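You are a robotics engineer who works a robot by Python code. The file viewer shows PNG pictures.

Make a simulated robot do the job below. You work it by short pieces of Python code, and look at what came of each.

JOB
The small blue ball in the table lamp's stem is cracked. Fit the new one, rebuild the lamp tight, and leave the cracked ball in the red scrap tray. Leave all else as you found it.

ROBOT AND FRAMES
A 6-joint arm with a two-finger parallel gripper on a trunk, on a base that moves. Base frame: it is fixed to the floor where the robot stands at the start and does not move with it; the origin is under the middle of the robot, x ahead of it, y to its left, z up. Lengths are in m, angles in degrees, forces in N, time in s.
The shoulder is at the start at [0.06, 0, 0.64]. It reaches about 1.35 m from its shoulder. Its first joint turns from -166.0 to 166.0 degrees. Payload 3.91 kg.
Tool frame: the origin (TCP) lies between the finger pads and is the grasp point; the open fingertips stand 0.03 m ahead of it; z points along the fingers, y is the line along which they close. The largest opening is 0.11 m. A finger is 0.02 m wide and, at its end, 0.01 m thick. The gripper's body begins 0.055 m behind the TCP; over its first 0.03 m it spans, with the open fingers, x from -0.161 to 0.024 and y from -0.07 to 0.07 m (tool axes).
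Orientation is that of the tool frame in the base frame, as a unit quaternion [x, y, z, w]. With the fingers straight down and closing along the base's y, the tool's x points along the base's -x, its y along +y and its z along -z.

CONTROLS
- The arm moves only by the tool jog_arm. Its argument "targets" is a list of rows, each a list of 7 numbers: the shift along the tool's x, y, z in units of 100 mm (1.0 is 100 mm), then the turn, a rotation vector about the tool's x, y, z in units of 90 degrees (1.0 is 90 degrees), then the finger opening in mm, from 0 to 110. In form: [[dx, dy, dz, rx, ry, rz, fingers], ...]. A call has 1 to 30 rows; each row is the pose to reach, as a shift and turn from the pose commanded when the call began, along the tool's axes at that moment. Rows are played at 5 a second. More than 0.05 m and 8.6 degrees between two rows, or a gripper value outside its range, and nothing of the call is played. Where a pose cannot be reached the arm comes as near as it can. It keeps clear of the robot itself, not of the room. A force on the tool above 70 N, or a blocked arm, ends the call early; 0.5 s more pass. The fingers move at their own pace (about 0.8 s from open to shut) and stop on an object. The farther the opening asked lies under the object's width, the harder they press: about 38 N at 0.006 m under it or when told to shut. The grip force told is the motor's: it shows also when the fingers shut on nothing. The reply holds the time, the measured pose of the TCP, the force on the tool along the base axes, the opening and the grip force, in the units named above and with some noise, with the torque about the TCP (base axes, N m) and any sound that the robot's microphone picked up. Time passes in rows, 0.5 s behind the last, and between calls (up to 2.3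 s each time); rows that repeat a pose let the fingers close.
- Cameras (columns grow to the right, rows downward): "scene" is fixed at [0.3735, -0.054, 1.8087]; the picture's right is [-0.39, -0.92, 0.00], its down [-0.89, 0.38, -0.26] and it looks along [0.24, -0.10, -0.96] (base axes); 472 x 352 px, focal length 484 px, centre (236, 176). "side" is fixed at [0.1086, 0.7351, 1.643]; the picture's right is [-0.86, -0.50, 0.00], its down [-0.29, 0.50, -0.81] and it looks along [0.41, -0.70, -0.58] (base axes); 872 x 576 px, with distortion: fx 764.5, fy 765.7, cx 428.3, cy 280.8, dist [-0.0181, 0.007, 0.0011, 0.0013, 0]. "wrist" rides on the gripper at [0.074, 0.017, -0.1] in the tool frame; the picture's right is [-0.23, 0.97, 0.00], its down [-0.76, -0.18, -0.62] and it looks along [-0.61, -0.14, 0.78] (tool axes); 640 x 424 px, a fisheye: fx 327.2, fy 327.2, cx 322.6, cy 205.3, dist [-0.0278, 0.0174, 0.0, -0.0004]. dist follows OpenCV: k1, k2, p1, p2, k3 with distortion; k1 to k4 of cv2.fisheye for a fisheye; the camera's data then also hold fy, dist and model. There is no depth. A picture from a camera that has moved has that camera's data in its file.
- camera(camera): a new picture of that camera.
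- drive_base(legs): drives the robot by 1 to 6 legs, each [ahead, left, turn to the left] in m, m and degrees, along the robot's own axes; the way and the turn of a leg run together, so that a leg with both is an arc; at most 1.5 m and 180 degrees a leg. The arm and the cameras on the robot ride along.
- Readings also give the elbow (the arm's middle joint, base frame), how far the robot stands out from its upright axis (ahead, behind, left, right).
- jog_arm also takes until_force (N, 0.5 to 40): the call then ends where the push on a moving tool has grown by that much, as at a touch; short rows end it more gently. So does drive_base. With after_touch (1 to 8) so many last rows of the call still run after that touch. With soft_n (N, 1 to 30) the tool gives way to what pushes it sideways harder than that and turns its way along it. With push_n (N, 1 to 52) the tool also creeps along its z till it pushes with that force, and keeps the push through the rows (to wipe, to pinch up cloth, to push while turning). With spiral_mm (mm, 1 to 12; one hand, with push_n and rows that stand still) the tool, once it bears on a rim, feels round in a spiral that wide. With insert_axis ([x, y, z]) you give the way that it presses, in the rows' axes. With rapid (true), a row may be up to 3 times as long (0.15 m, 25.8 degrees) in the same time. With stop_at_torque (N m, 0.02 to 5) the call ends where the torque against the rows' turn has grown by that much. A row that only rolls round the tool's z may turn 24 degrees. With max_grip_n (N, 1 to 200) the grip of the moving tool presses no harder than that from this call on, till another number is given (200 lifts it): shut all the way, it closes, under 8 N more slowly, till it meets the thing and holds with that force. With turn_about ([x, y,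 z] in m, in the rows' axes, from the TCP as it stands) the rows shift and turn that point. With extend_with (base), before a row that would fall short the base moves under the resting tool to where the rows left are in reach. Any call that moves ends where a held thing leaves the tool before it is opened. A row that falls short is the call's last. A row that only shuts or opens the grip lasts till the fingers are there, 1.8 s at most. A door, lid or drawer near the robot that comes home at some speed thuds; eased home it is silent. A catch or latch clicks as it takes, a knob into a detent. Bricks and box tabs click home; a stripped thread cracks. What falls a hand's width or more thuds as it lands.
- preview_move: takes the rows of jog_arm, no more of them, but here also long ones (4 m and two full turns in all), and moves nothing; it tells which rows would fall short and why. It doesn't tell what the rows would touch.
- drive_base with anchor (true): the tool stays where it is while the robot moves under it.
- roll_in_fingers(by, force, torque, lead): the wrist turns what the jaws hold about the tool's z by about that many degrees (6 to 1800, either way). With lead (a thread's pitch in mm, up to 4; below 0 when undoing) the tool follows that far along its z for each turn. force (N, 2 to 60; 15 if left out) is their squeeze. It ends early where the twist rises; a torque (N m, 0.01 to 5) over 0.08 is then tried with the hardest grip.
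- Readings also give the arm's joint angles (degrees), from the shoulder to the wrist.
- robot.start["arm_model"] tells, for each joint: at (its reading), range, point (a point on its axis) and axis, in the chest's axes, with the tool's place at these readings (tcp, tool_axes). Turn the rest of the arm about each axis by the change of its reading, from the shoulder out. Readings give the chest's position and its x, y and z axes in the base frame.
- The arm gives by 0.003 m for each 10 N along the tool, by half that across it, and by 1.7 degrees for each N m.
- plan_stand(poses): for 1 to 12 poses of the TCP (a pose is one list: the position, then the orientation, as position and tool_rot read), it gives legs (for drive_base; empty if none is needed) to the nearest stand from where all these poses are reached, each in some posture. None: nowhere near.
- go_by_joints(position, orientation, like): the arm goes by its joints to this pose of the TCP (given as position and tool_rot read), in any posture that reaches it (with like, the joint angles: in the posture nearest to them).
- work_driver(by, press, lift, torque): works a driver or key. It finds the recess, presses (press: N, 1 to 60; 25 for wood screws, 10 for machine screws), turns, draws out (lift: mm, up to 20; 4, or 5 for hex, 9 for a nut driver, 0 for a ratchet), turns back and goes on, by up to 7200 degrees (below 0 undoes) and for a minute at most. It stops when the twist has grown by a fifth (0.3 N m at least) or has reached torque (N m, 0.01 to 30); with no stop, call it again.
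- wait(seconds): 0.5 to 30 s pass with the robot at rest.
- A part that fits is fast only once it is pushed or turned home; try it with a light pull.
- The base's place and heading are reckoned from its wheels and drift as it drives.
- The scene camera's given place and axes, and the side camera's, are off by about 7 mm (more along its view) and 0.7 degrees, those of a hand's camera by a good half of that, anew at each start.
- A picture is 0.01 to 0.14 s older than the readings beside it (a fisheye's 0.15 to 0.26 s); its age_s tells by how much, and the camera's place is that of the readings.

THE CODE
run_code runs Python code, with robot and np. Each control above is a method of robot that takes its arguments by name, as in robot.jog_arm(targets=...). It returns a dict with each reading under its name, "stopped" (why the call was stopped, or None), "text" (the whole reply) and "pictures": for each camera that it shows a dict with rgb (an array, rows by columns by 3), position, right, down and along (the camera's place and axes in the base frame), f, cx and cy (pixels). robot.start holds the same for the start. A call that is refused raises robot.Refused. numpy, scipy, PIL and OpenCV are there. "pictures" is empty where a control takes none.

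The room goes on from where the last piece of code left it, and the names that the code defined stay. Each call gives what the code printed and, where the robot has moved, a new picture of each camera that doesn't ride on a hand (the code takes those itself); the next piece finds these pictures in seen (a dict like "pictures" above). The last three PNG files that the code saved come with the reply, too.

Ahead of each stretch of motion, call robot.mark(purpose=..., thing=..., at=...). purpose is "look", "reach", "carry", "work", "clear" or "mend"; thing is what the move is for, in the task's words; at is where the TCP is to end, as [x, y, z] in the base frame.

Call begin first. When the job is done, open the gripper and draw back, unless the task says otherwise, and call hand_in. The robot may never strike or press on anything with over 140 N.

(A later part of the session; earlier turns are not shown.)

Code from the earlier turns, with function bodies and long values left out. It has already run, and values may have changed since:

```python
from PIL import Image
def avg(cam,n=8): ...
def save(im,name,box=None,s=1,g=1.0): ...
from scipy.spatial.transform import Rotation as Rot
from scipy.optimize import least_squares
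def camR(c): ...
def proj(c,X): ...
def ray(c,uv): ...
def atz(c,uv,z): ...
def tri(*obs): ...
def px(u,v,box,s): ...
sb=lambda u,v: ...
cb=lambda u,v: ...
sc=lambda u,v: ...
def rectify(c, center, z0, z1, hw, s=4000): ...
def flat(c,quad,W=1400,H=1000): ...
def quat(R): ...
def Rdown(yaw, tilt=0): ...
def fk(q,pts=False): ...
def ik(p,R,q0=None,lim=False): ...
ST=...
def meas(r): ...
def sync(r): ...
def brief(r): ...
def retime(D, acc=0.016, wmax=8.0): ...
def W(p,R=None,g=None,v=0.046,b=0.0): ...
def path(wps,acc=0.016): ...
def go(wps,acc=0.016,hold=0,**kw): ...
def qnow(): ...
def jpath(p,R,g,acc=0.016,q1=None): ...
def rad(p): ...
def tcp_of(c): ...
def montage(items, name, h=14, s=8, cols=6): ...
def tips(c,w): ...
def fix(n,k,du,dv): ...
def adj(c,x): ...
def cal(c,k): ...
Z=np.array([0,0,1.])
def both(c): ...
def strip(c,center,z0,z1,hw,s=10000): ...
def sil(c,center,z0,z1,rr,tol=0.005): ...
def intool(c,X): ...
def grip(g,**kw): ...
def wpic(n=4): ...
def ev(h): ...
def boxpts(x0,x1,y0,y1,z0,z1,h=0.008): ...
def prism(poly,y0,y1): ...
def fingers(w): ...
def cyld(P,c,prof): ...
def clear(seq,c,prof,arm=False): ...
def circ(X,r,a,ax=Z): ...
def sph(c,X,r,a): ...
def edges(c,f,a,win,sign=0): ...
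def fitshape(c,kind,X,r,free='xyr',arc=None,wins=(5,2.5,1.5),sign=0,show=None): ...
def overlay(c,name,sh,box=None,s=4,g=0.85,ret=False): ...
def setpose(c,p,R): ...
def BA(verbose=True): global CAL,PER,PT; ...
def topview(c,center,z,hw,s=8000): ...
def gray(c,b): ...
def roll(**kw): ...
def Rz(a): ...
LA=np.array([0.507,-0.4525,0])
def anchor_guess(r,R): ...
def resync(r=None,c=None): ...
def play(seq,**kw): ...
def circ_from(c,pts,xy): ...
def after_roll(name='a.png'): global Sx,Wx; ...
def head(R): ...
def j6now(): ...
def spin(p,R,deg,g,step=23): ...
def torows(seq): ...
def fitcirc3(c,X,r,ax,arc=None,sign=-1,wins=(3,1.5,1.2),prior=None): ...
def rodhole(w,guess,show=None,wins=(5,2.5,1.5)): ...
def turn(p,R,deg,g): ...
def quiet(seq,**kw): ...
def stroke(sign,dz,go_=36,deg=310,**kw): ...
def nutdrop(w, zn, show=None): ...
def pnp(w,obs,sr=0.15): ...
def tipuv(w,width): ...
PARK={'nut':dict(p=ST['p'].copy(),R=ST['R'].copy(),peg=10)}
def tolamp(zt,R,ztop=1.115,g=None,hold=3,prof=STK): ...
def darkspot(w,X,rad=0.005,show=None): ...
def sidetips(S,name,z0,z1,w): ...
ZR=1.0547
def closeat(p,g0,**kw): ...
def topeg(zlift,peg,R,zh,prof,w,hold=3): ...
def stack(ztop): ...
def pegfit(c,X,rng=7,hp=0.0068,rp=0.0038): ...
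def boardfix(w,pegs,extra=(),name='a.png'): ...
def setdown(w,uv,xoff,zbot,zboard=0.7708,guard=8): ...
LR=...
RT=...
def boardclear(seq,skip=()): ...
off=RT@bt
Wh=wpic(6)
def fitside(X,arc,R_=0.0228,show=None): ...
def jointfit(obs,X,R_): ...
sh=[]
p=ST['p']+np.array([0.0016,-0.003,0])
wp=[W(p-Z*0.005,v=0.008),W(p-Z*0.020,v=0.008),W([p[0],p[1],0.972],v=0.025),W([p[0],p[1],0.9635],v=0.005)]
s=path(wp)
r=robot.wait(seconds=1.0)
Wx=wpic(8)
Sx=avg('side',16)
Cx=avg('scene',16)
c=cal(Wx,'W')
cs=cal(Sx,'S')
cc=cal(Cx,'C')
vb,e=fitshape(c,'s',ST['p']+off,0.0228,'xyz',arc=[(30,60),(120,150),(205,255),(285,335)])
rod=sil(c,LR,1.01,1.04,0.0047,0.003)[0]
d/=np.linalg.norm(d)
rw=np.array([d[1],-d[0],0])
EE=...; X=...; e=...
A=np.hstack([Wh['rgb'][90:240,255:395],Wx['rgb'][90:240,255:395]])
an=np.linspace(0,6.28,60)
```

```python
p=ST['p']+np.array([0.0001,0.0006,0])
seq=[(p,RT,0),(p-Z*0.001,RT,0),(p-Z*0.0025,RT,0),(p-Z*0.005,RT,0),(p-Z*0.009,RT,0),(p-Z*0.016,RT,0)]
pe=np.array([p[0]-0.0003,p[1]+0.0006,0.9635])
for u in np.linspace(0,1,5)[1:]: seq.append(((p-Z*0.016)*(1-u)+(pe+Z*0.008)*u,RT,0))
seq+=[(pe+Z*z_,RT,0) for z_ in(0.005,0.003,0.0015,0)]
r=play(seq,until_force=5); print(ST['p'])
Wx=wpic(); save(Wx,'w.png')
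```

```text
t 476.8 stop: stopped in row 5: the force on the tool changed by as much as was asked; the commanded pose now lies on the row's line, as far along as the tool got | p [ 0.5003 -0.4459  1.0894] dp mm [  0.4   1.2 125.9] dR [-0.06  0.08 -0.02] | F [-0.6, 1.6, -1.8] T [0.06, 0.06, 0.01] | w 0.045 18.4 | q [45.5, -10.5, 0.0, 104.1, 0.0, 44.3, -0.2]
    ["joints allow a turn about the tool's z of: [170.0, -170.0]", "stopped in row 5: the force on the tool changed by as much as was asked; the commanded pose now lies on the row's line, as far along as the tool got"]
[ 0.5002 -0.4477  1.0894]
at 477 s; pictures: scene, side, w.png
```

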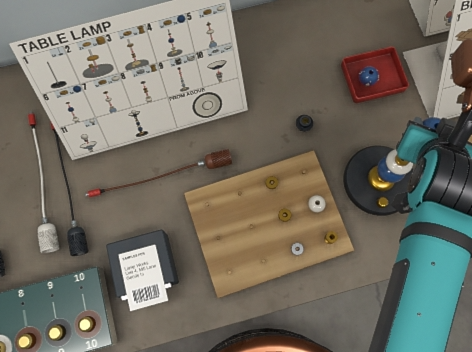

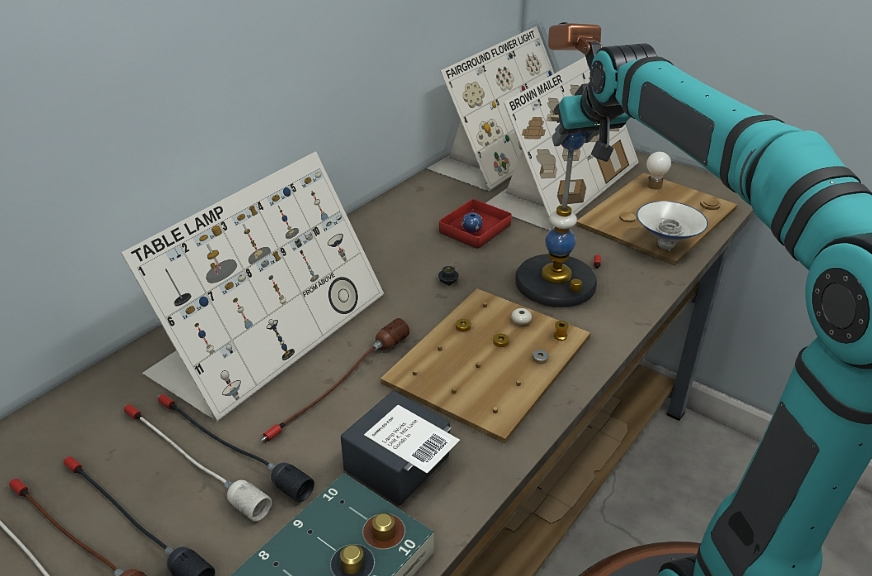

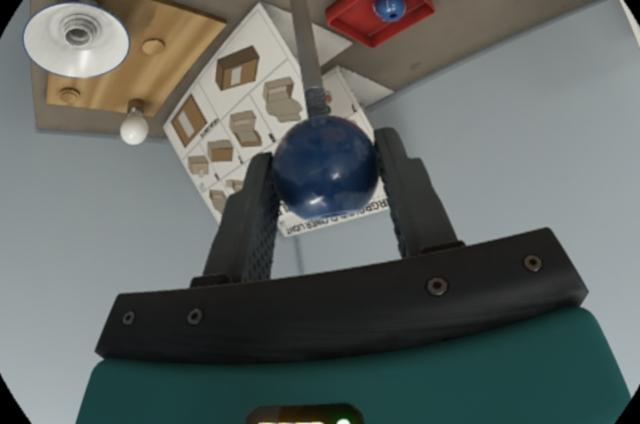

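```python
r=robot.wait(seconds=1.0); print(r['position'],r['force'],r['wrist_torque'])
Wx2=wpic(8); Sx2=avg('side',16); Cx2=avg('scene',16); c=cal(Wx2,'W'); cs=cal(Sx2,'S'); cc=cal(Cx2,'C'); print(Wx2['rep'][0])
vb,e=fitshape(c,'s',ST['p']+off,0.0228,'xyz',arc=[(30,55),(125,150),(205,245),(295,335)]); print('ball',vb,e,intool(Wx2,vb[:3]))
rod=sil(c,LR,1.01,1.04,0.0047,0.003)[0]; print('rod',rod,'ball-rod lateral',(vb[:3]-rod)@rw,rw)
for R_ in(0.0225,0.0228):
    X,e,EE=jointfit([(cc,[(110,180)]),(cs,[(215,255),(285,330)])],LA+Z*1.075,R_); print(R_,X,e)
print(sil(cs,LA,1.01,1.04,0.0047,0.003))
A=np.hstack([Wh['rgb'][90:240,255:395],Wx2['rgb'][90:240,255:395]]); save(A,'a.png',None,4.5,0.7)
overlay(cc,'b.png',[(proj(cc,sph(cc,X,0.0228,an)),EE[0][2]),(proj(cc,circ(X+Z*0.0205,0.0052,an[::3])),None)],s=14)
overlay(cs,'c.png',[(proj(cs,sph(cs,X,0.0228,an)),EE[1][2])],s=14)
```

```text
[0.5003, -0.4459, 1.0898] [-0.4, 2.2, -2.1] [0.08, -0.01, 0.0]
[ 0.5006 -0.4468  1.0911]
ball [ 0.5085 -0.4557  1.0747  0.0228] 0.22 [0.0013 0.0002 0.0186]
rod [ 0.5077 -0.454   0.    ] ball-rod lateral 0.0004102717417216637 [-0.7843 -0.6204  0.    ]
0.0225 [ 0.507  -0.4538  1.0742] 0.09868101577969532
0.0228 [ 0.5066 -0.4529  1.0751] 0.11709994630449616
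(array([ 0.5066, -0.4526,  0.    ]), np.float64(0.009299999999999944))
at 478 s; pictures: scene, side, a.png, b.png, c.png
```

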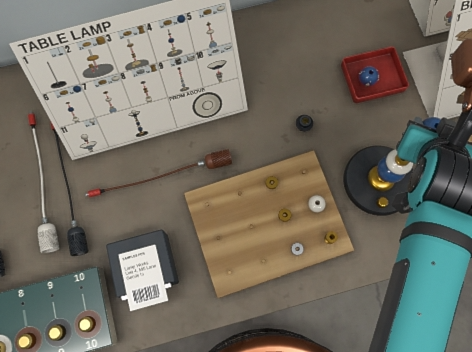

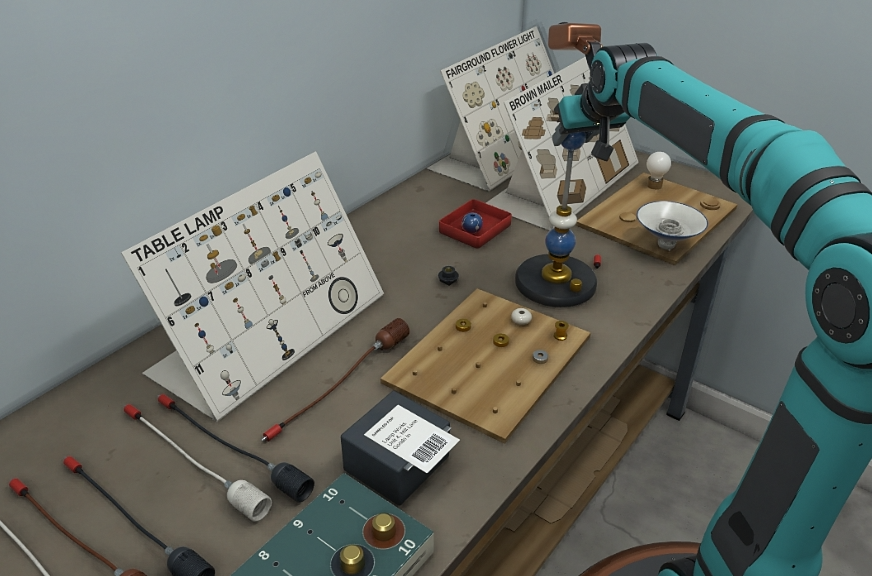

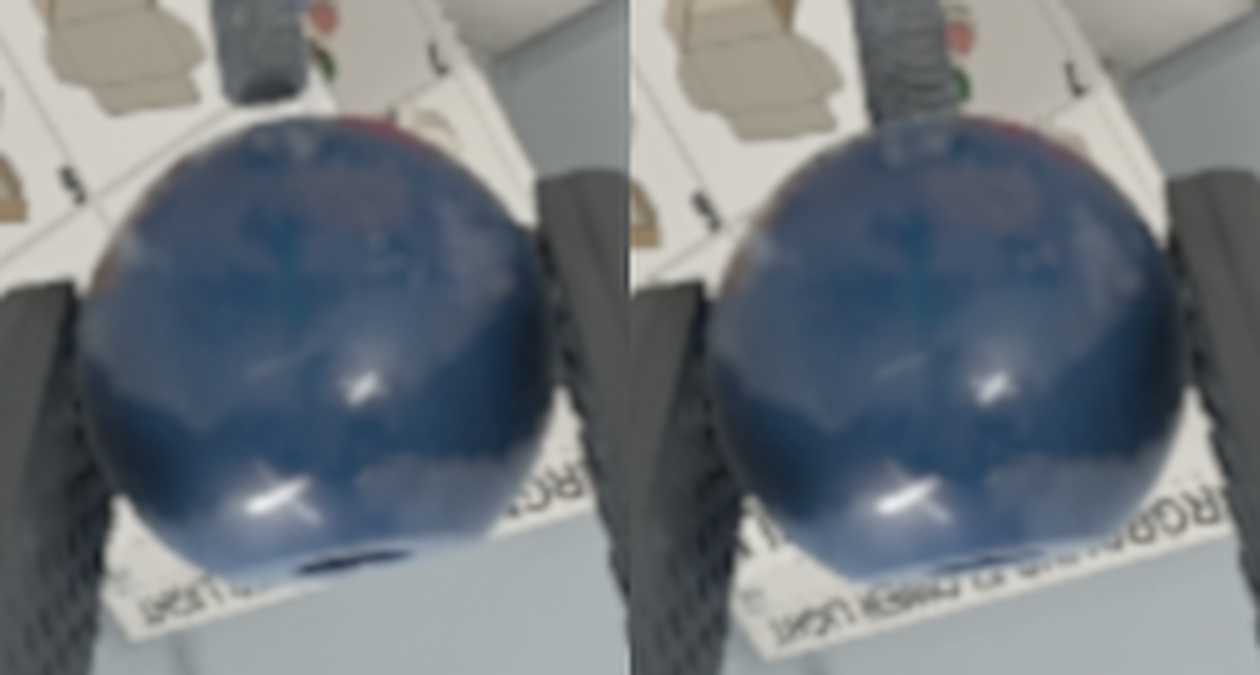

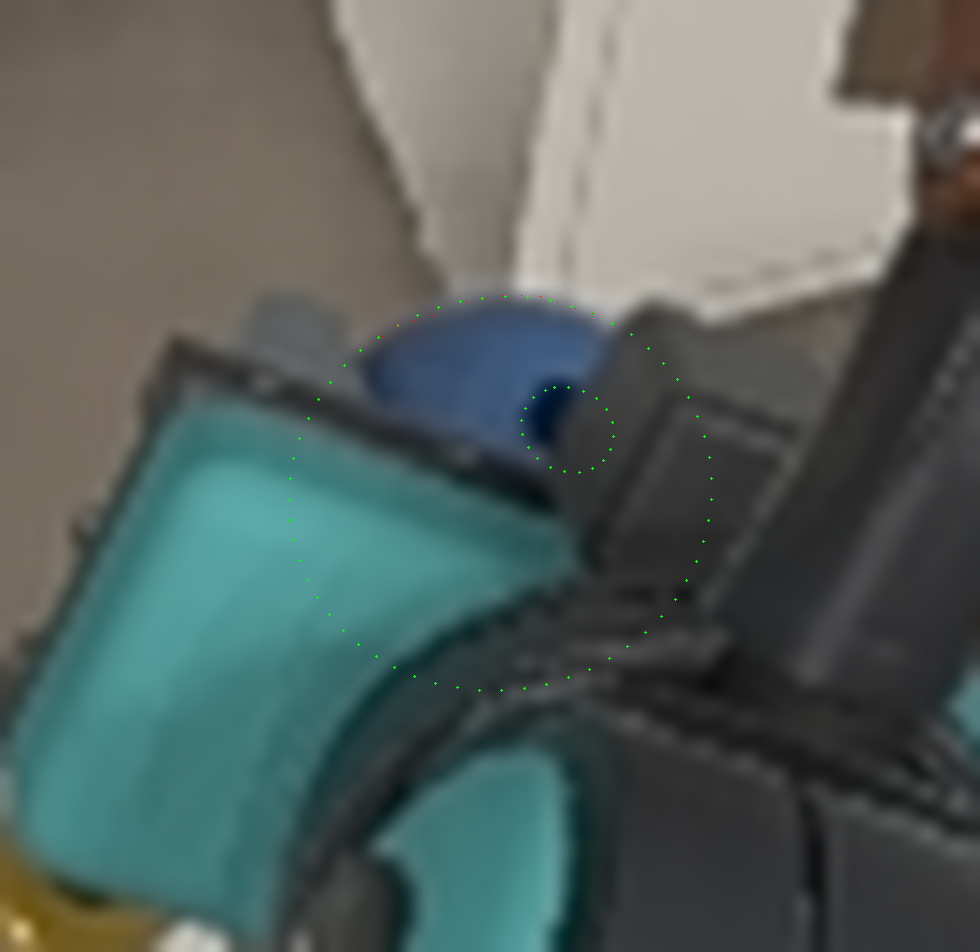

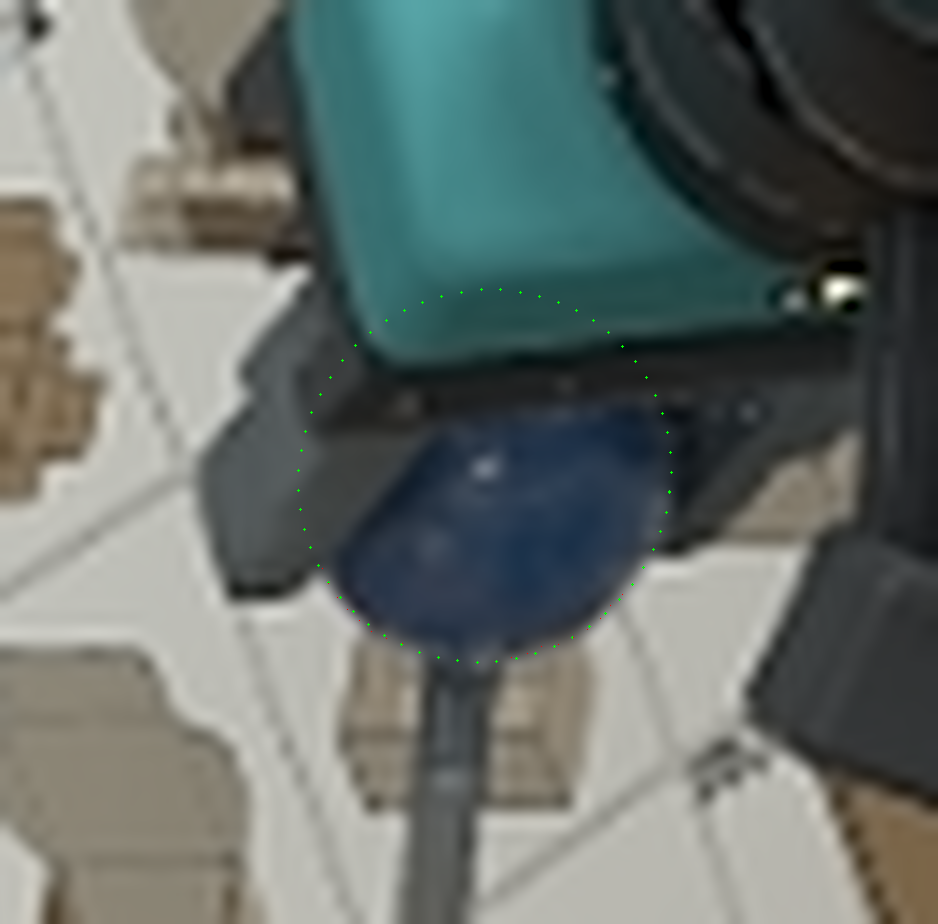

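```python
p=ST['p']+np.array([-0.0006,0.0014,0])
seq=[(p,RT,0),(p-Z*0.0007,RT,0),(p-Z*0.002,RT,0),(p-Z*0.004,RT,0),(p-Z*0.008,RT,0),(p-Z*0.016,RT,0)]
pe=np.array([p[0],p[1],0.9635])
for u in np.linspace(0,1,5)[1:]: seq.append(((p-Z*0.016)*(1-u)+(pe+Z*0.008)*u,RT,0))
seq+=[(pe+Z*z_,RT,0) for z_ in(0.005,0.003,0.0015,0)]
r=play(seq,until_force=6); print(ST['p'])
Wx=wpic(); save(Wx,'w.png')
```

```text
t 484.8 stop: stopped in row 14: the force on the tool changed by as much as was asked; the commanded pose now lies on the row's line, as far along as the tool got | p [ 0.5    -0.4444  0.967 ] dp mm [0.4 1.9 3.5] dR [-0.34  0.08  0.02] | F [-0.7, 0.0, 1.5] T [-0.03, -0.03, -0.03] | w 0.045 17.9 | q [45.4, -9.5, 0.0, 116.1, -0.4, 31.1, 0.2]
    ["joints allow a turn about the tool's z of: [170.0, -170.0]", "stopped in row 14: the force on the tool changed by as much as was asked; the commanded pose now lies on the row's line, as far along as the tool got"]
[ 0.4996 -0.4463  0.967 ]
at 485 s; pictures: scene, side, w.png
```

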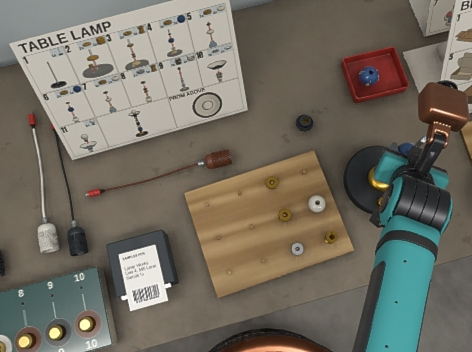

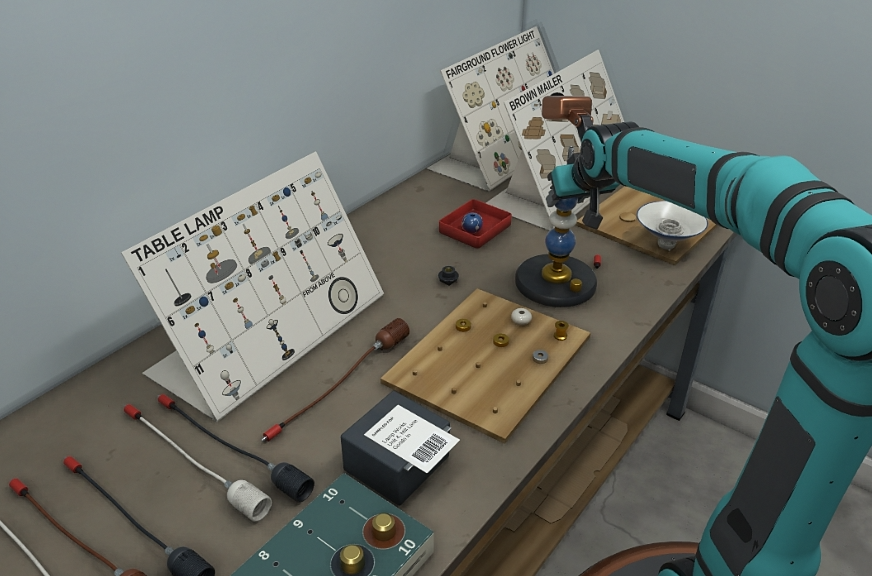

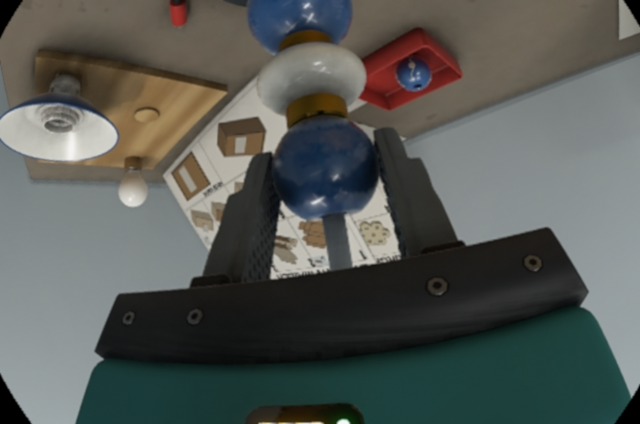

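```python
BALL_NEW=dict(p=ST['p'].copy())
robot.mark(purpose='clear',thing='new blue ball',at=[float(x) for x in ST['p']-RT[:,2]*0.06])
grip(62)
P=PARK['spacer']; p=ST['p']; e=ev(-45.4)
wp=[W(p-e*0.065+Z*0.02,RT,g=62,b=0.035,v=0.035),W(np.r_[P['p'][:2]*0.65+p[:2]*0.35+np.array([-0.03,0]),0.93],Rdown(-30,12),g=44,b=0.06),W(P['p']+Z*0.05,P['R'],b=0.03),W(P['p']+Z*0.008,v=0.03),W(P['p']+Z*0.0003,v=0.008)]
s=path(wp); cl=clear(s,LA,stack(0.972),True); print(len(s),cl.min(1),cl[1],boardclear(s,('spacer',)))
pv=robot.preview_move(targets=torows(s))['text']; assert 'every row' in pv,pv
```

```text
t 485.6 stop: None | p [ 0.5004 -0.4445  0.9667] dp mm [ 0.8  1.8 -0.3] dR [-0.24  0.04  0.06] | F [0.5, -0.7, -0.4] T [0.0, 0.0, 0.02] | w 0.0617 0.1 | q [45.4, -9.4, 0.0, 116.0, -0.4, 31.2, 0.3]
    ['mean force: [0.03, -0.17, 0.83]', "joints allow a turn about the tool's z of: [170.0, -170.0]"]
15 [ 25   8  88 104] [  8  10  23  27  31  40  57  78 105 114 122 127 123 121 120] {'nut': 123, 'bobbin': 107, 'cap': 49, 'bead': 57}
at 486 s; pictures: scene, side
```

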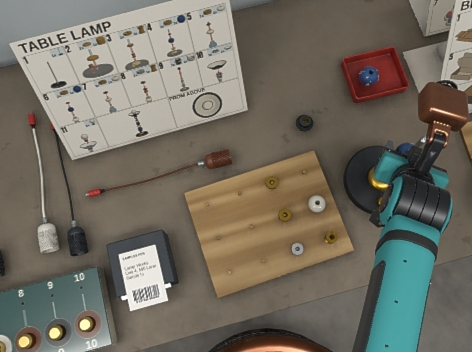

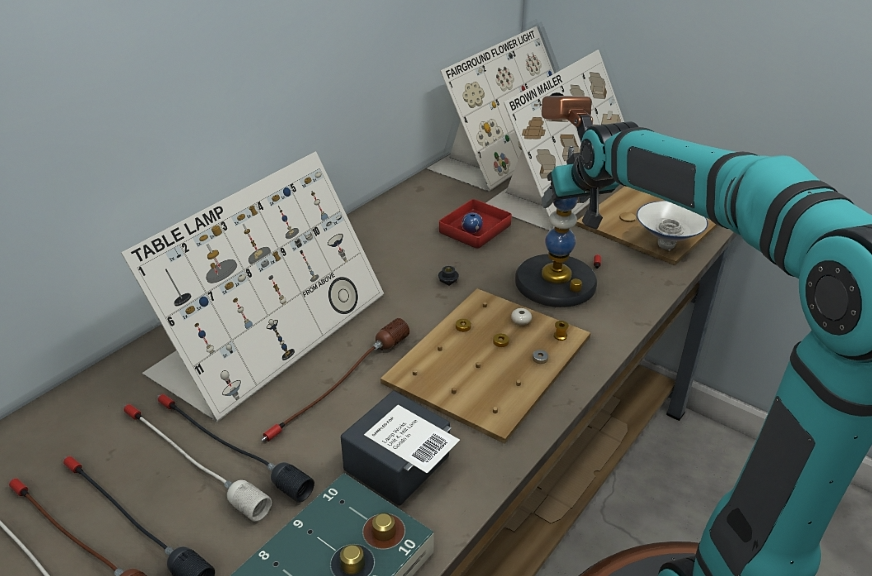

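```python
robot.mark(purpose='reach',thing='lower brass ring',at=[float(x) for x in P['p']])
r=play(s+[s[-1]]*2)
Wp=wpic(); save(Wp,'w.png'); c=cal(Wp,'W'); sh=[]
X0=ST['p']+ST['R']@np.array([0,0,0.0245])
v,e=fitshape(c,'c',X0,0.0055,'xyr',wins=(6,3,1.5),show=sh); print(v,e,intool(Wp,v[:3]))
overlay(c,'a.png',sh,box=(250,80,400,220),s=6)
```

```text
t 489.0 stop: None | p [ 0.5945 -0.2265  0.8041] dp mm [ 0.2  2.3 -0.5] dR [ 0.    0.   -0.18] | F [0.6, -0.6, 0.6] T [-0.02, 0.0, -0.01] | w 0.0439 0.1 | q [23.1, 2.6, 0.0, 115.6, 0.1, 61.7, 2.1]
    ['mean force: [0.45, 0.14, -0.11]', "joints allow a turn about the tool's z of: [170.0, -170.0]"]
[ 0.5945 -0.2293  0.7801  0.0031] 0.11 [-0.0004 -0.0003  0.0245]
at 489 s; pictures: scene, side, w.png, a.png
```

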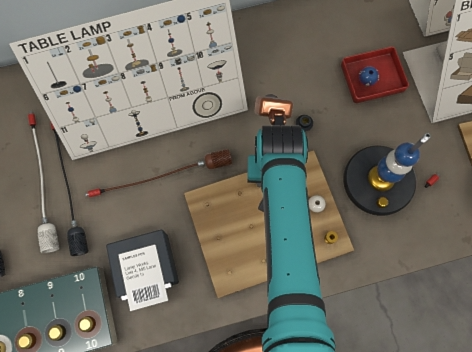

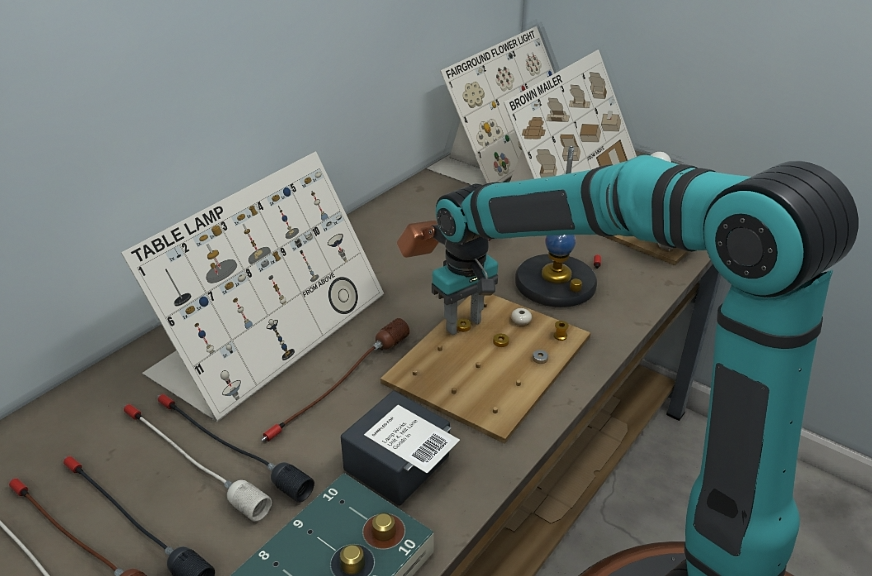

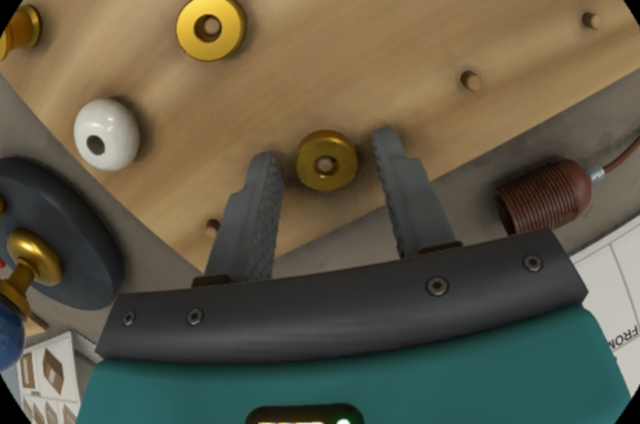

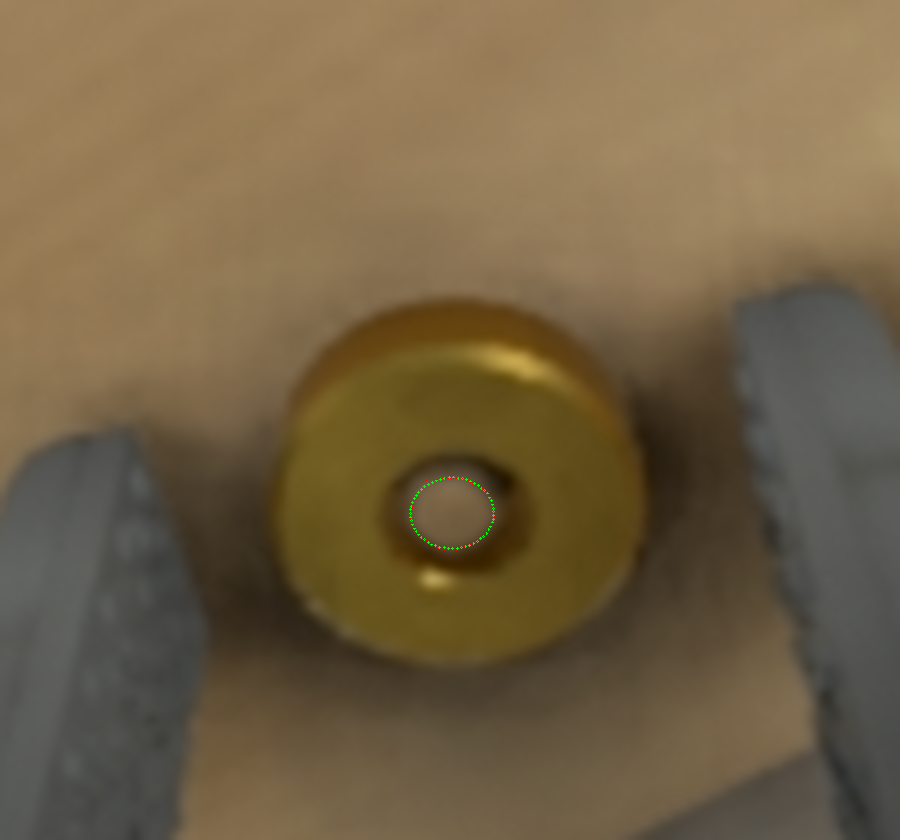

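```python
r=grip(0); 
RV=Rdown(-45.4,0)
s=tolamp(1.130,RV,ztop=1.14,prof=stack(0.972))
robot.mark(purpose='carry',thing='lower brass ring',at=[float(LR[0]),float(LR[1]),1.0045])
r=play(s)
Wh=wpic(8); save(Wh,'w.png'); save(Wh,'a.png',(260,60,390,210),6,0.8)
```

```text
t 490.4 stop: None | p [ 0.5944 -0.2264  0.8038] dp mm [ 0.1  2.4 -0.8] dR [-0.02 -0.11 -0.29] | F [1.1, -0.5, -1.1] T [0.02, 0.0, 0.01] | w 0.0271 18.0 | q [23.1, 2.6, 0.0, 115.7, 0.1, 61.4, 2.0]
    ['mean force: [-0.11, 0.01, 0.16]', "joints allow a turn about the tool's z of: [170.0, -170.0]"]
15 [108  44  95 165] [130 135 145 154 164 151 140 137 120 101  75  58  61  51  44]
t 494.0 stop: None | p [ 0.5078 -0.452   1.1285] dp mm [ 0.1  2.  -1.5] dR [-0.11  0.04  0.22] | F [-0.4, 0.2, -1.1] T [-0.03, 0.01, 0.01] | w 0.0271 18.2 | q [45.4, 4.6, 0.0, 78.8, 0.0, 96.5, -0.2]
    ['mean force: [0.06, -0.22, -0.4]', "joints allow a turn about the tool's z of: [170.0, -170.0]"]
at 494 s; pictures: scene, side, w.png, a.png
```

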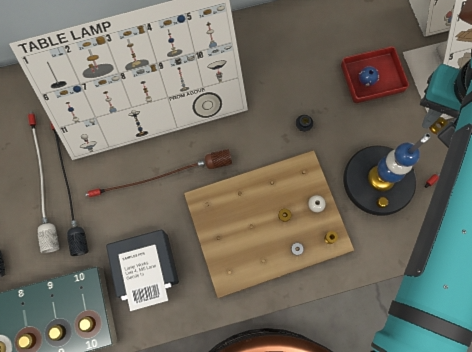

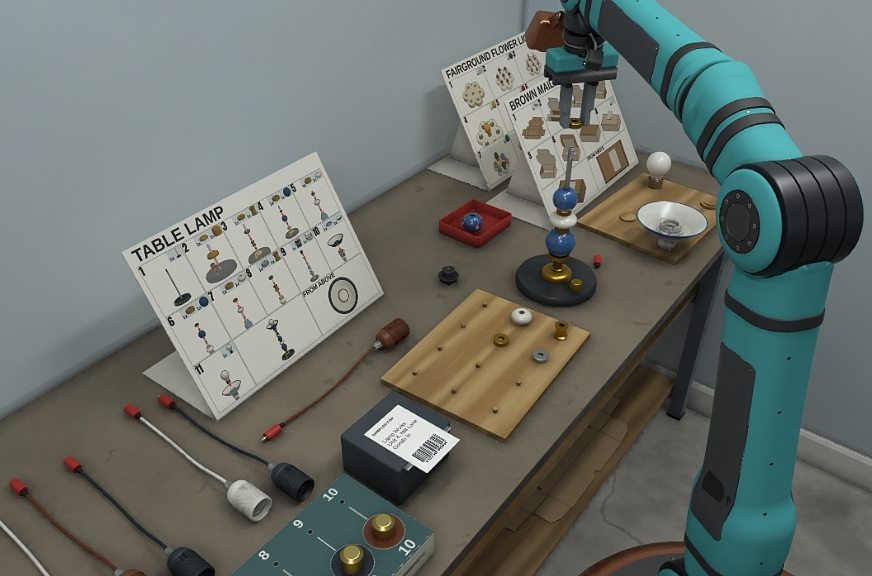

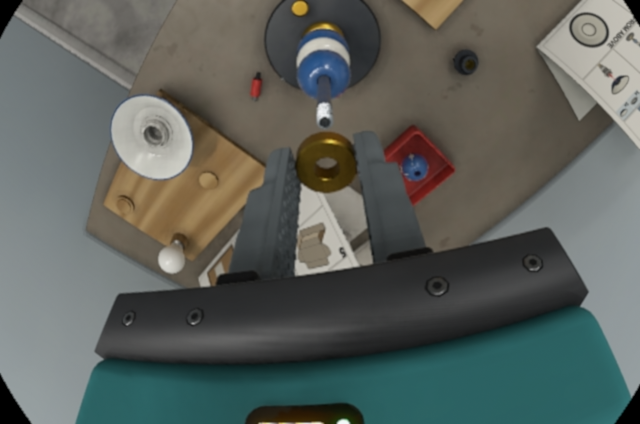

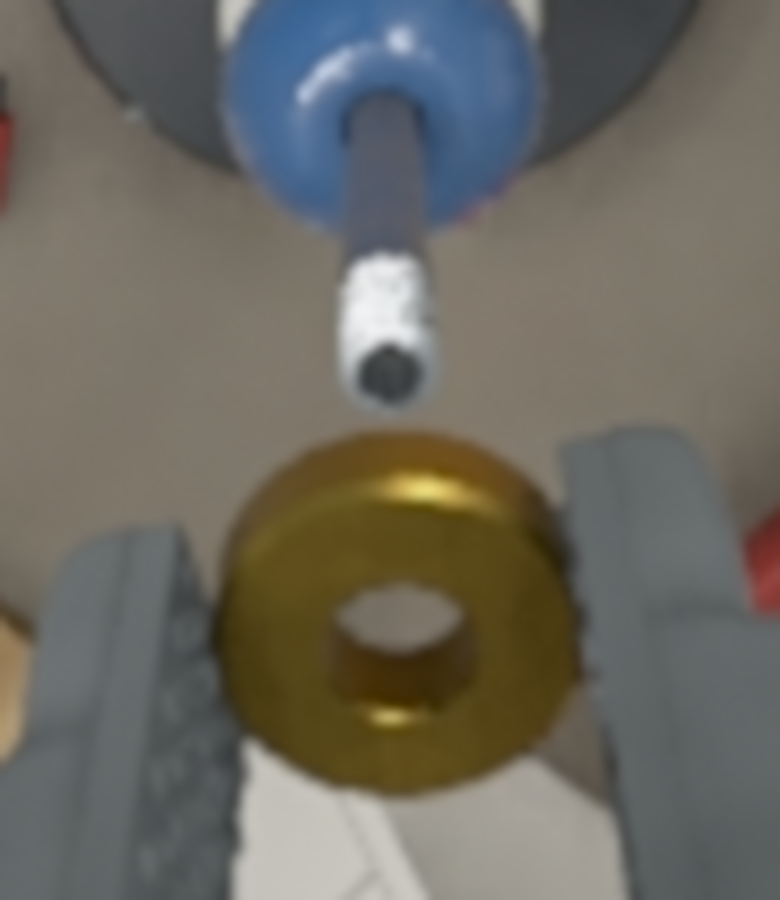

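```python
p2,R2,obs=boardfix(Wp,[0,1,3,5,6,2],name='b.png'); print('tcp at pick',p2,'bottom z',p2[2]-0.7708)
def ringfit(w,zb,t,ro,ri,name='a.png',useouter=True,freet=True):
    c=cal(w,'W'); p,R=tcp_of(w); v=np.array([0,0,t,ro,ri])
    T=lambda v,z,r,a: p+(np.c_[v[0]+r*np.cos(a),v[1]+r*np.sin(a),np.full(len(a),z)])@R.T
    near=np.radians(np.arange(-40,66,5)); far=near+np.pi
    Fs=[(lambda v,a:T(v,zb-v[2],v[4],a),near),(lambda v,a:T(v,zb,v[4],a),far)]
    if useouter: Fs+=[(lambda v,a:T(v,zb,v[3],a),np.radians(np.arange(-30,50,5))),(lambda v,a:T(v,zb-v[2],v[3],a),np.radians(np.arange(150,230,5)))]
    for win in(4,2,1.5):
        EE=[edges(c,lambda a,F=F:F(v,a),a,win,0) for F,a in Fs]
        f=lambda x:np.r_[np.concatenate([((proj(c,F(x,a))-E[0])*E[1]).sum(1) for (F,a),E in zip(Fs,EE)]),(x[2]-t)*(500 if freet else 1e5),(x[3]-ro)*100]
        s_=least_squares(f,v,loss='cauchy',f_scale=0.3,x_scale=0.001); v=s_.x
    overlay(c,name,[(proj(c,F(v,an)),E[0]) for (F,a),E in zip(Fs,EE)],s=8)
    print('ring x,y,t,ro,ri',np.round(v*1000,2),np.median(np.abs(s_.fun)).round(2)); return v
v=ringfit(Wh,0.0328,0.009,0.0135,0.0055)
def rodin(w,zr=None):
    zr=zr or ZR; c,u=darkspot(w,LR+Z*zr); X=atz(c,u,zr); print('rod',X,'tool',np.round(intool(w,X)*1000,2)); return X
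X=rodin(Wh); print(Wh['rep'][0])
c=cal(Wh,'W'); print(fitshape(c,'s',LR+Z*0.9505,0.0228,'xyr',arc=[(-30,70),(110,210)]))
```

```text
0 [ 0.4 -1. ] 0.08
1 [0.6 0.4] 0.08
3 [0.  1.9] 0.09
5 [-5.5 -7.9] 0.74
6 [-8.   4.5] 0.43
2 [-0.4  0.5] 0.75
pnp d [ 0.2  1.4 -1.8] [-0.35 -0.33 -0.6 ] res [ 0.8 -0.6 -1.8  0.5 -1.3  1.3  1.9 -0.8]
tcp at pick [ 0.594  -0.2249  0.8028] bottom z 0.031973253649329014
ring x,y,t,ro,ri [-1.91 -0.05  7.78 14.13  5.26] 0.11
rod [ 0.5091 -0.4559  1.0547] tool [-2.34 -0.38 75.3 ]
[ 0.5066 -0.4528  1.1284]
(array([ 0.5079, -0.4543,  0.9505,  0.0239]), 0.37)
at 494 s; pictures: b.png, a.png
```

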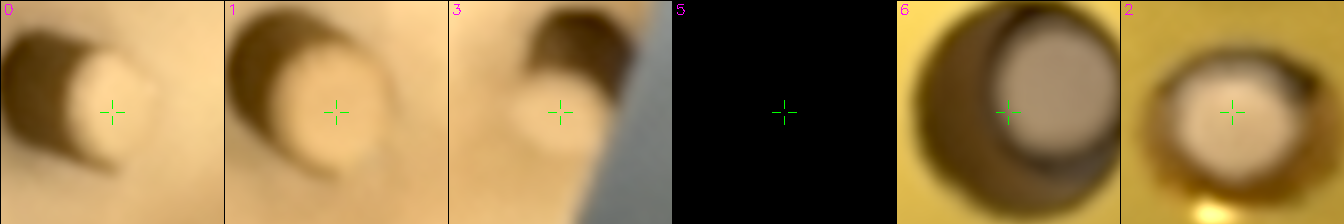

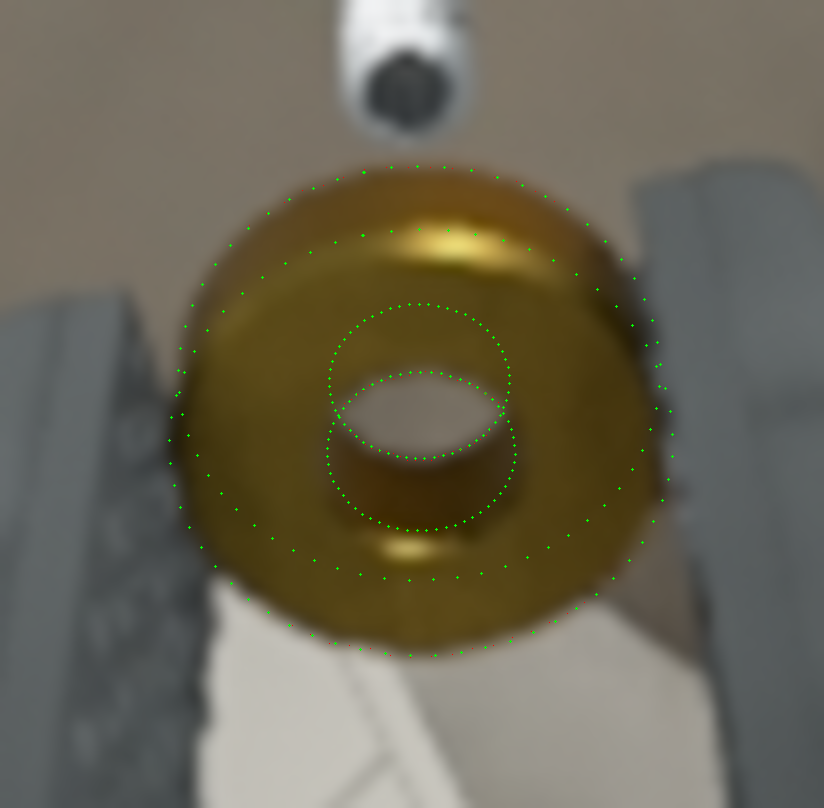

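```python
def slide(dxy,zb,zseat,guard=4,over=0.002,go_=True):
    R=ST['R']; p=ST['p']+R@np.array([dxy[0],dxy[1],0])/1000; zc=ZR+zb; P=lambda z:(np.array([p[0],p[1],z]),R,0)
    zs=[]
    if p[2]>zc+0.012: zs+=[zc+0.008]
    zs+=[z for z in(zc+0.004,zc+0.002,zc+0.0005,zc-0.001,zc-0.003,zc-0.007) if z<p[2]+1e-4 and z>zseat+0.002]
    if zs[-1]-zseat>0.012:
        n=int(np.ceil((zs[-1]-zseat-0.005)/0.04)); zs+=list(np.linspace(zs[-1],zseat+0.005,n+1)[1:])
    zs+=[zseat+0.002,zseat,zseat-over]
    r=play([P(z) for z in zs],until_force=guard); print('now',ST['p']); return r
r=slide((-0.55,-0.33),0.032,1.004)
Wx=wpic(); save(Wx,'w.png')
```

```text
t 497.0 stop: stopped in row 7: the force on the tool changed by as much as was asked; the commanded pose now lies on the row's line, as far along as the tool got | p [ 0.5076 -0.4522  1.087 ] dp mm [-0.3  2.4 85. ] dR [0.04 0.11 0.12] | F [-2.0, 3.2, -3.2] T [0.02, 0.01, -0.05] | w 0.0271 17.4 | q [45.5, 4.1, 0.0, 83.7, 0.0, 92.2, -0.3]
    ["joints allow a turn about the tool's z of: [170.0, -170.0]", "stopped in row 7: the force on the tool changed by as much as was asked; the commanded pose now lies on the row's line, as far along as the tool got"]
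now [ 0.5079 -0.4546  1.087 ]
at 497 s; pictures: scene, side, w.png
```

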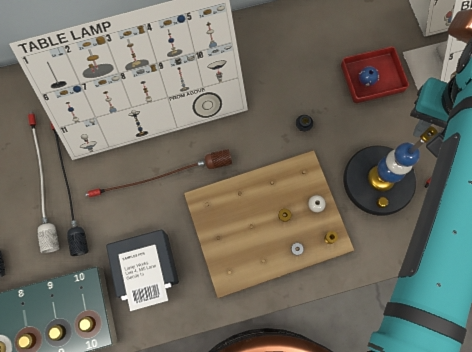

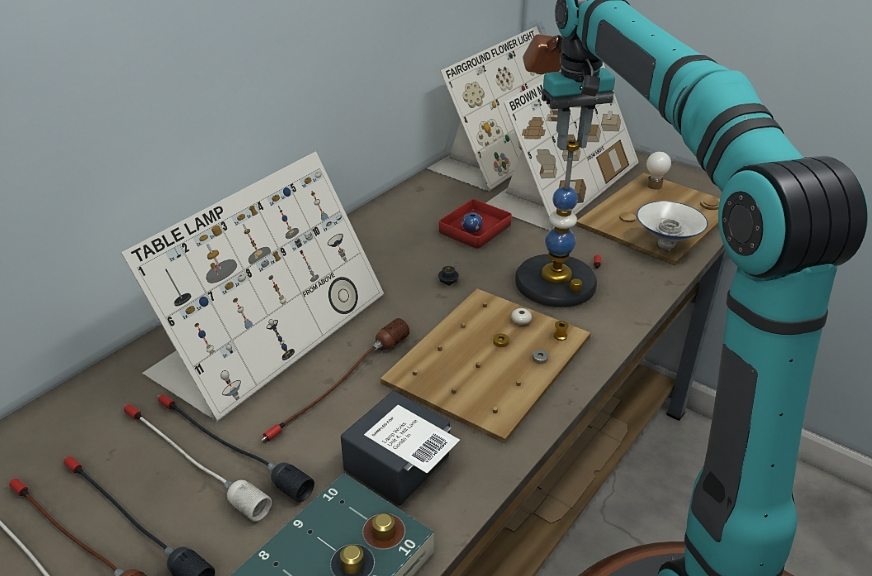

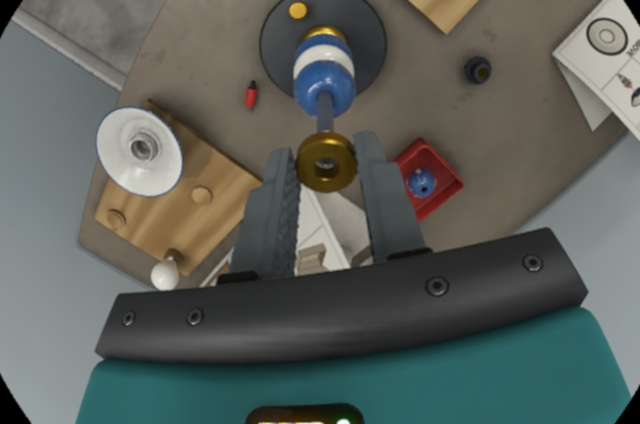

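```python
F=np.array(r['force']); f=ST['R'].T@F; d=f[:2]/np.linalg.norm(f[:2])*1.15; print(f,d)
r=slide(d,0.032,1.004,guard=5)
Wx=wpic(); save(Wx,'w.png')
```

```text
[3.6828 0.8228 3.2   ] [1.1223 0.2508]
t 501.4 stop: None | p [ 0.5064 -0.4527  1.0043] dp mm [-0.8  0.9  2.3] dR [-0.06  0.15  0.12] | F [-1.0, 0.9, 1.4] T [0.04, -0.05, 0.0] | w 0.0271 18.1 | q [45.4, 3.7, 0.0, 92.9, 0.0, 83.4, -0.2]
    ["joints allow a turn about the tool's z of: [170.0, -170.0]"]
now [ 0.5072 -0.4536  1.002 ]
at 501 s; pictures: scene, side, w.png
```

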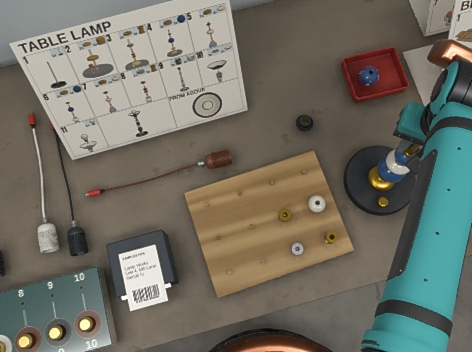

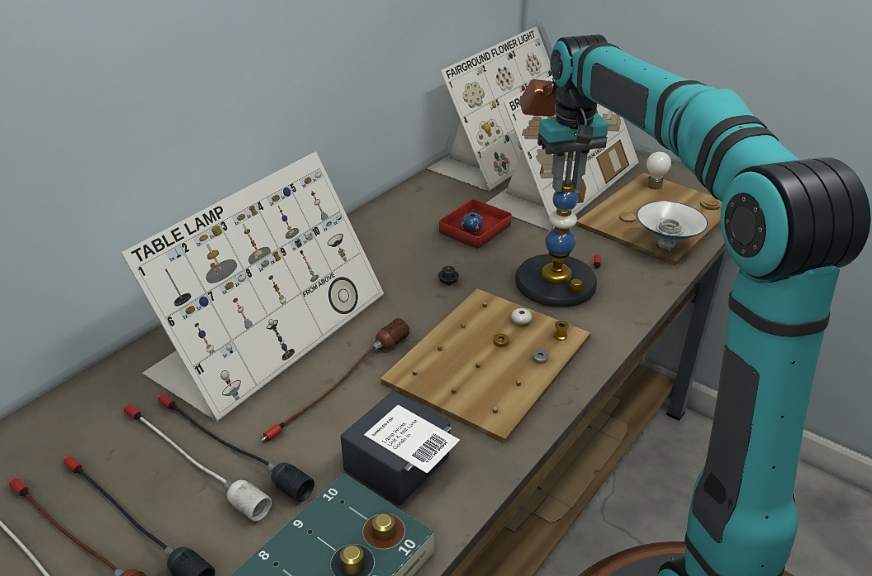

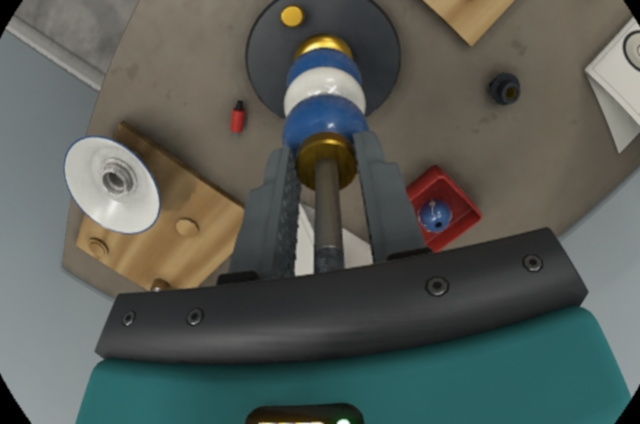

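```python
def topart(name,g0,g1,ztop,dz=0.0003,skip=()):
    P=PARK[name]; p=ST['p']; e=ev(head(ST['R'])); Rm=Rot.from_matrix([ST['R'],P['R']]).mean().as_matrix()
    wp=[W(p-e*0.02+Z*0.02,g=g0,b=0.02,v=0.03),W(p-e*0.07+Z*0.02,g=g0,b=0.04),W(np.r_[P['p'][:2]*0.85+p[:2]*0.15,0.93],Rot.from_matrix([Rm,P['R']]).mean().as_matrix(),g=g1,b=0.05),W(P['p']+Z*0.05,P['R'],b=0.03),W(P['p']+Z*0.008,v=0.03),W(P['p']+Z*dz,v=0.008)]
    s=path(wp); cl=clear(s,LA,stack(ztop),True); print(len(s),cl.min(1),cl[0][:6],cl[1][:8],boardclear(s,(name,)+tuple(skip)))
    pv=robot.preview_move(targets=torows(s))['text']; assert 'every row' in pv,pv
    return s+[s[-1]]*2
robot.mark(purpose='clear',thing='lower brass ring',at=[float(x) for x in ST['p']-ev(-45.4)*0.07+Z*0.02])
grip(44)
s=topart('bead',50,54,0.98,skip=('spacer',))
```

```text
t 502.2 stop: None | p [ 0.5067 -0.4525  1.0033] dp mm [-0.5  1.1  1.3] dR [0.04 0.11 0.12] | F [-1.0, 0.4, 1.3] T [0.0, 0.01, 0.0] | w 0.0438 0.0 | q [45.4, 3.7, 0.0, 93.0, 0.0, 83.3, -0.2]
    ['mean force: [-0.49, -0.05, 0.88]', "joints allow a turn about the tool's z of: [170.0, -170.0]"]
14 [ 5  3 86 78] [ 5 16 22 34 25 38] [ 3 11 23 36 41 42 47 58] {'nut': 77, 'bobbin': 50, 'cap': 24}
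at 502 s; pictures: scene, side
```

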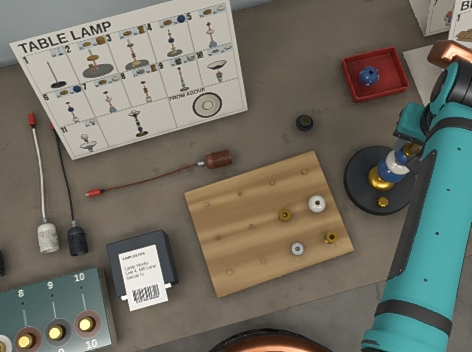

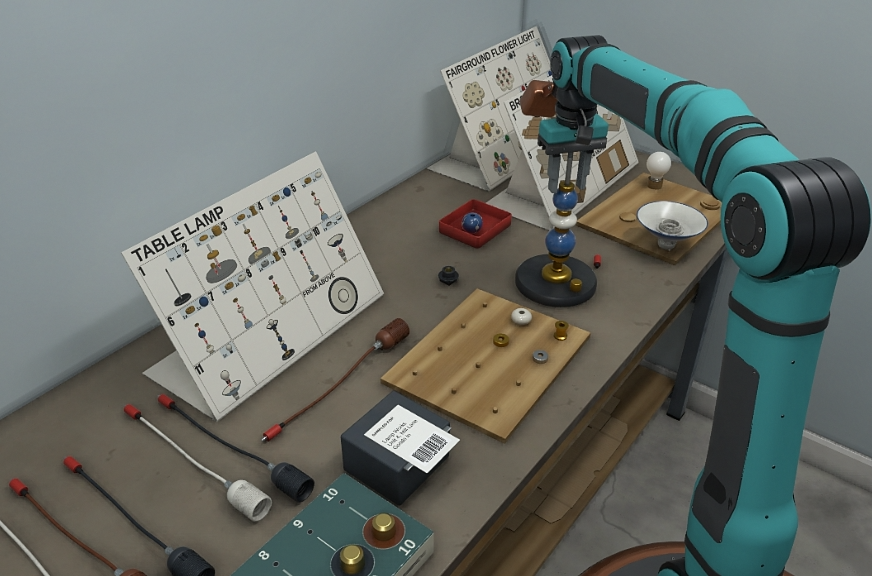

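```python
robot.mark(purpose='reach',thing='white bead',at=[float(x) for x in PARK['bead']['p']])
r=play(s)
Wp=wpic(); save(Wp,'w.png'); save(Wp,'a.png',(240,80,410,230),5)
p2,R2,obs=boardfix(Wp,[0,1,2,3,4,5],name='b.png'); print('tcp at pick',p2,'bottom z',p2[2]-0.7708)
```

```text
t 505.4 stop: None | p [ 0.513  -0.2969  0.8045] dp mm [0.8 2.2 1.2] dR [-0.06  0.25 -0.18] | F [0.7, -0.8, 0.1] T [-0.03, 0.01, 0.05] | w 0.0539 0.1 | q [33.3, -0.9, 0.0, 119.5, -0.3, 61.3, -7.9]
    ['mean force: [-0.02, -0.63, 0.13]', "joints allow a turn about the tool's z of: [180.0, -160.0]"]
0 [-7.5  0.6] 0.6
1 [-0.1 -3.6] 0.05
2 [-0.5 -3.2] 0.16
3 [ 0.  -3.2] 0.24
4 [-7.9  3.2] 0.95
5 [-1.9 -4.2] 0.09
pnp d [ 1.4 -0.6  1.2] [ 0.01  0.06 -0.12] res [-0.3  0.   0.2 -0.3 -0.2  0.1  0.2  0.1]
tcp at pick [ 0.5132 -0.2972  0.8045] bottom z 0.033667145193919
at 505 s; pictures: scene, side, w.png, a.png, b.png
```

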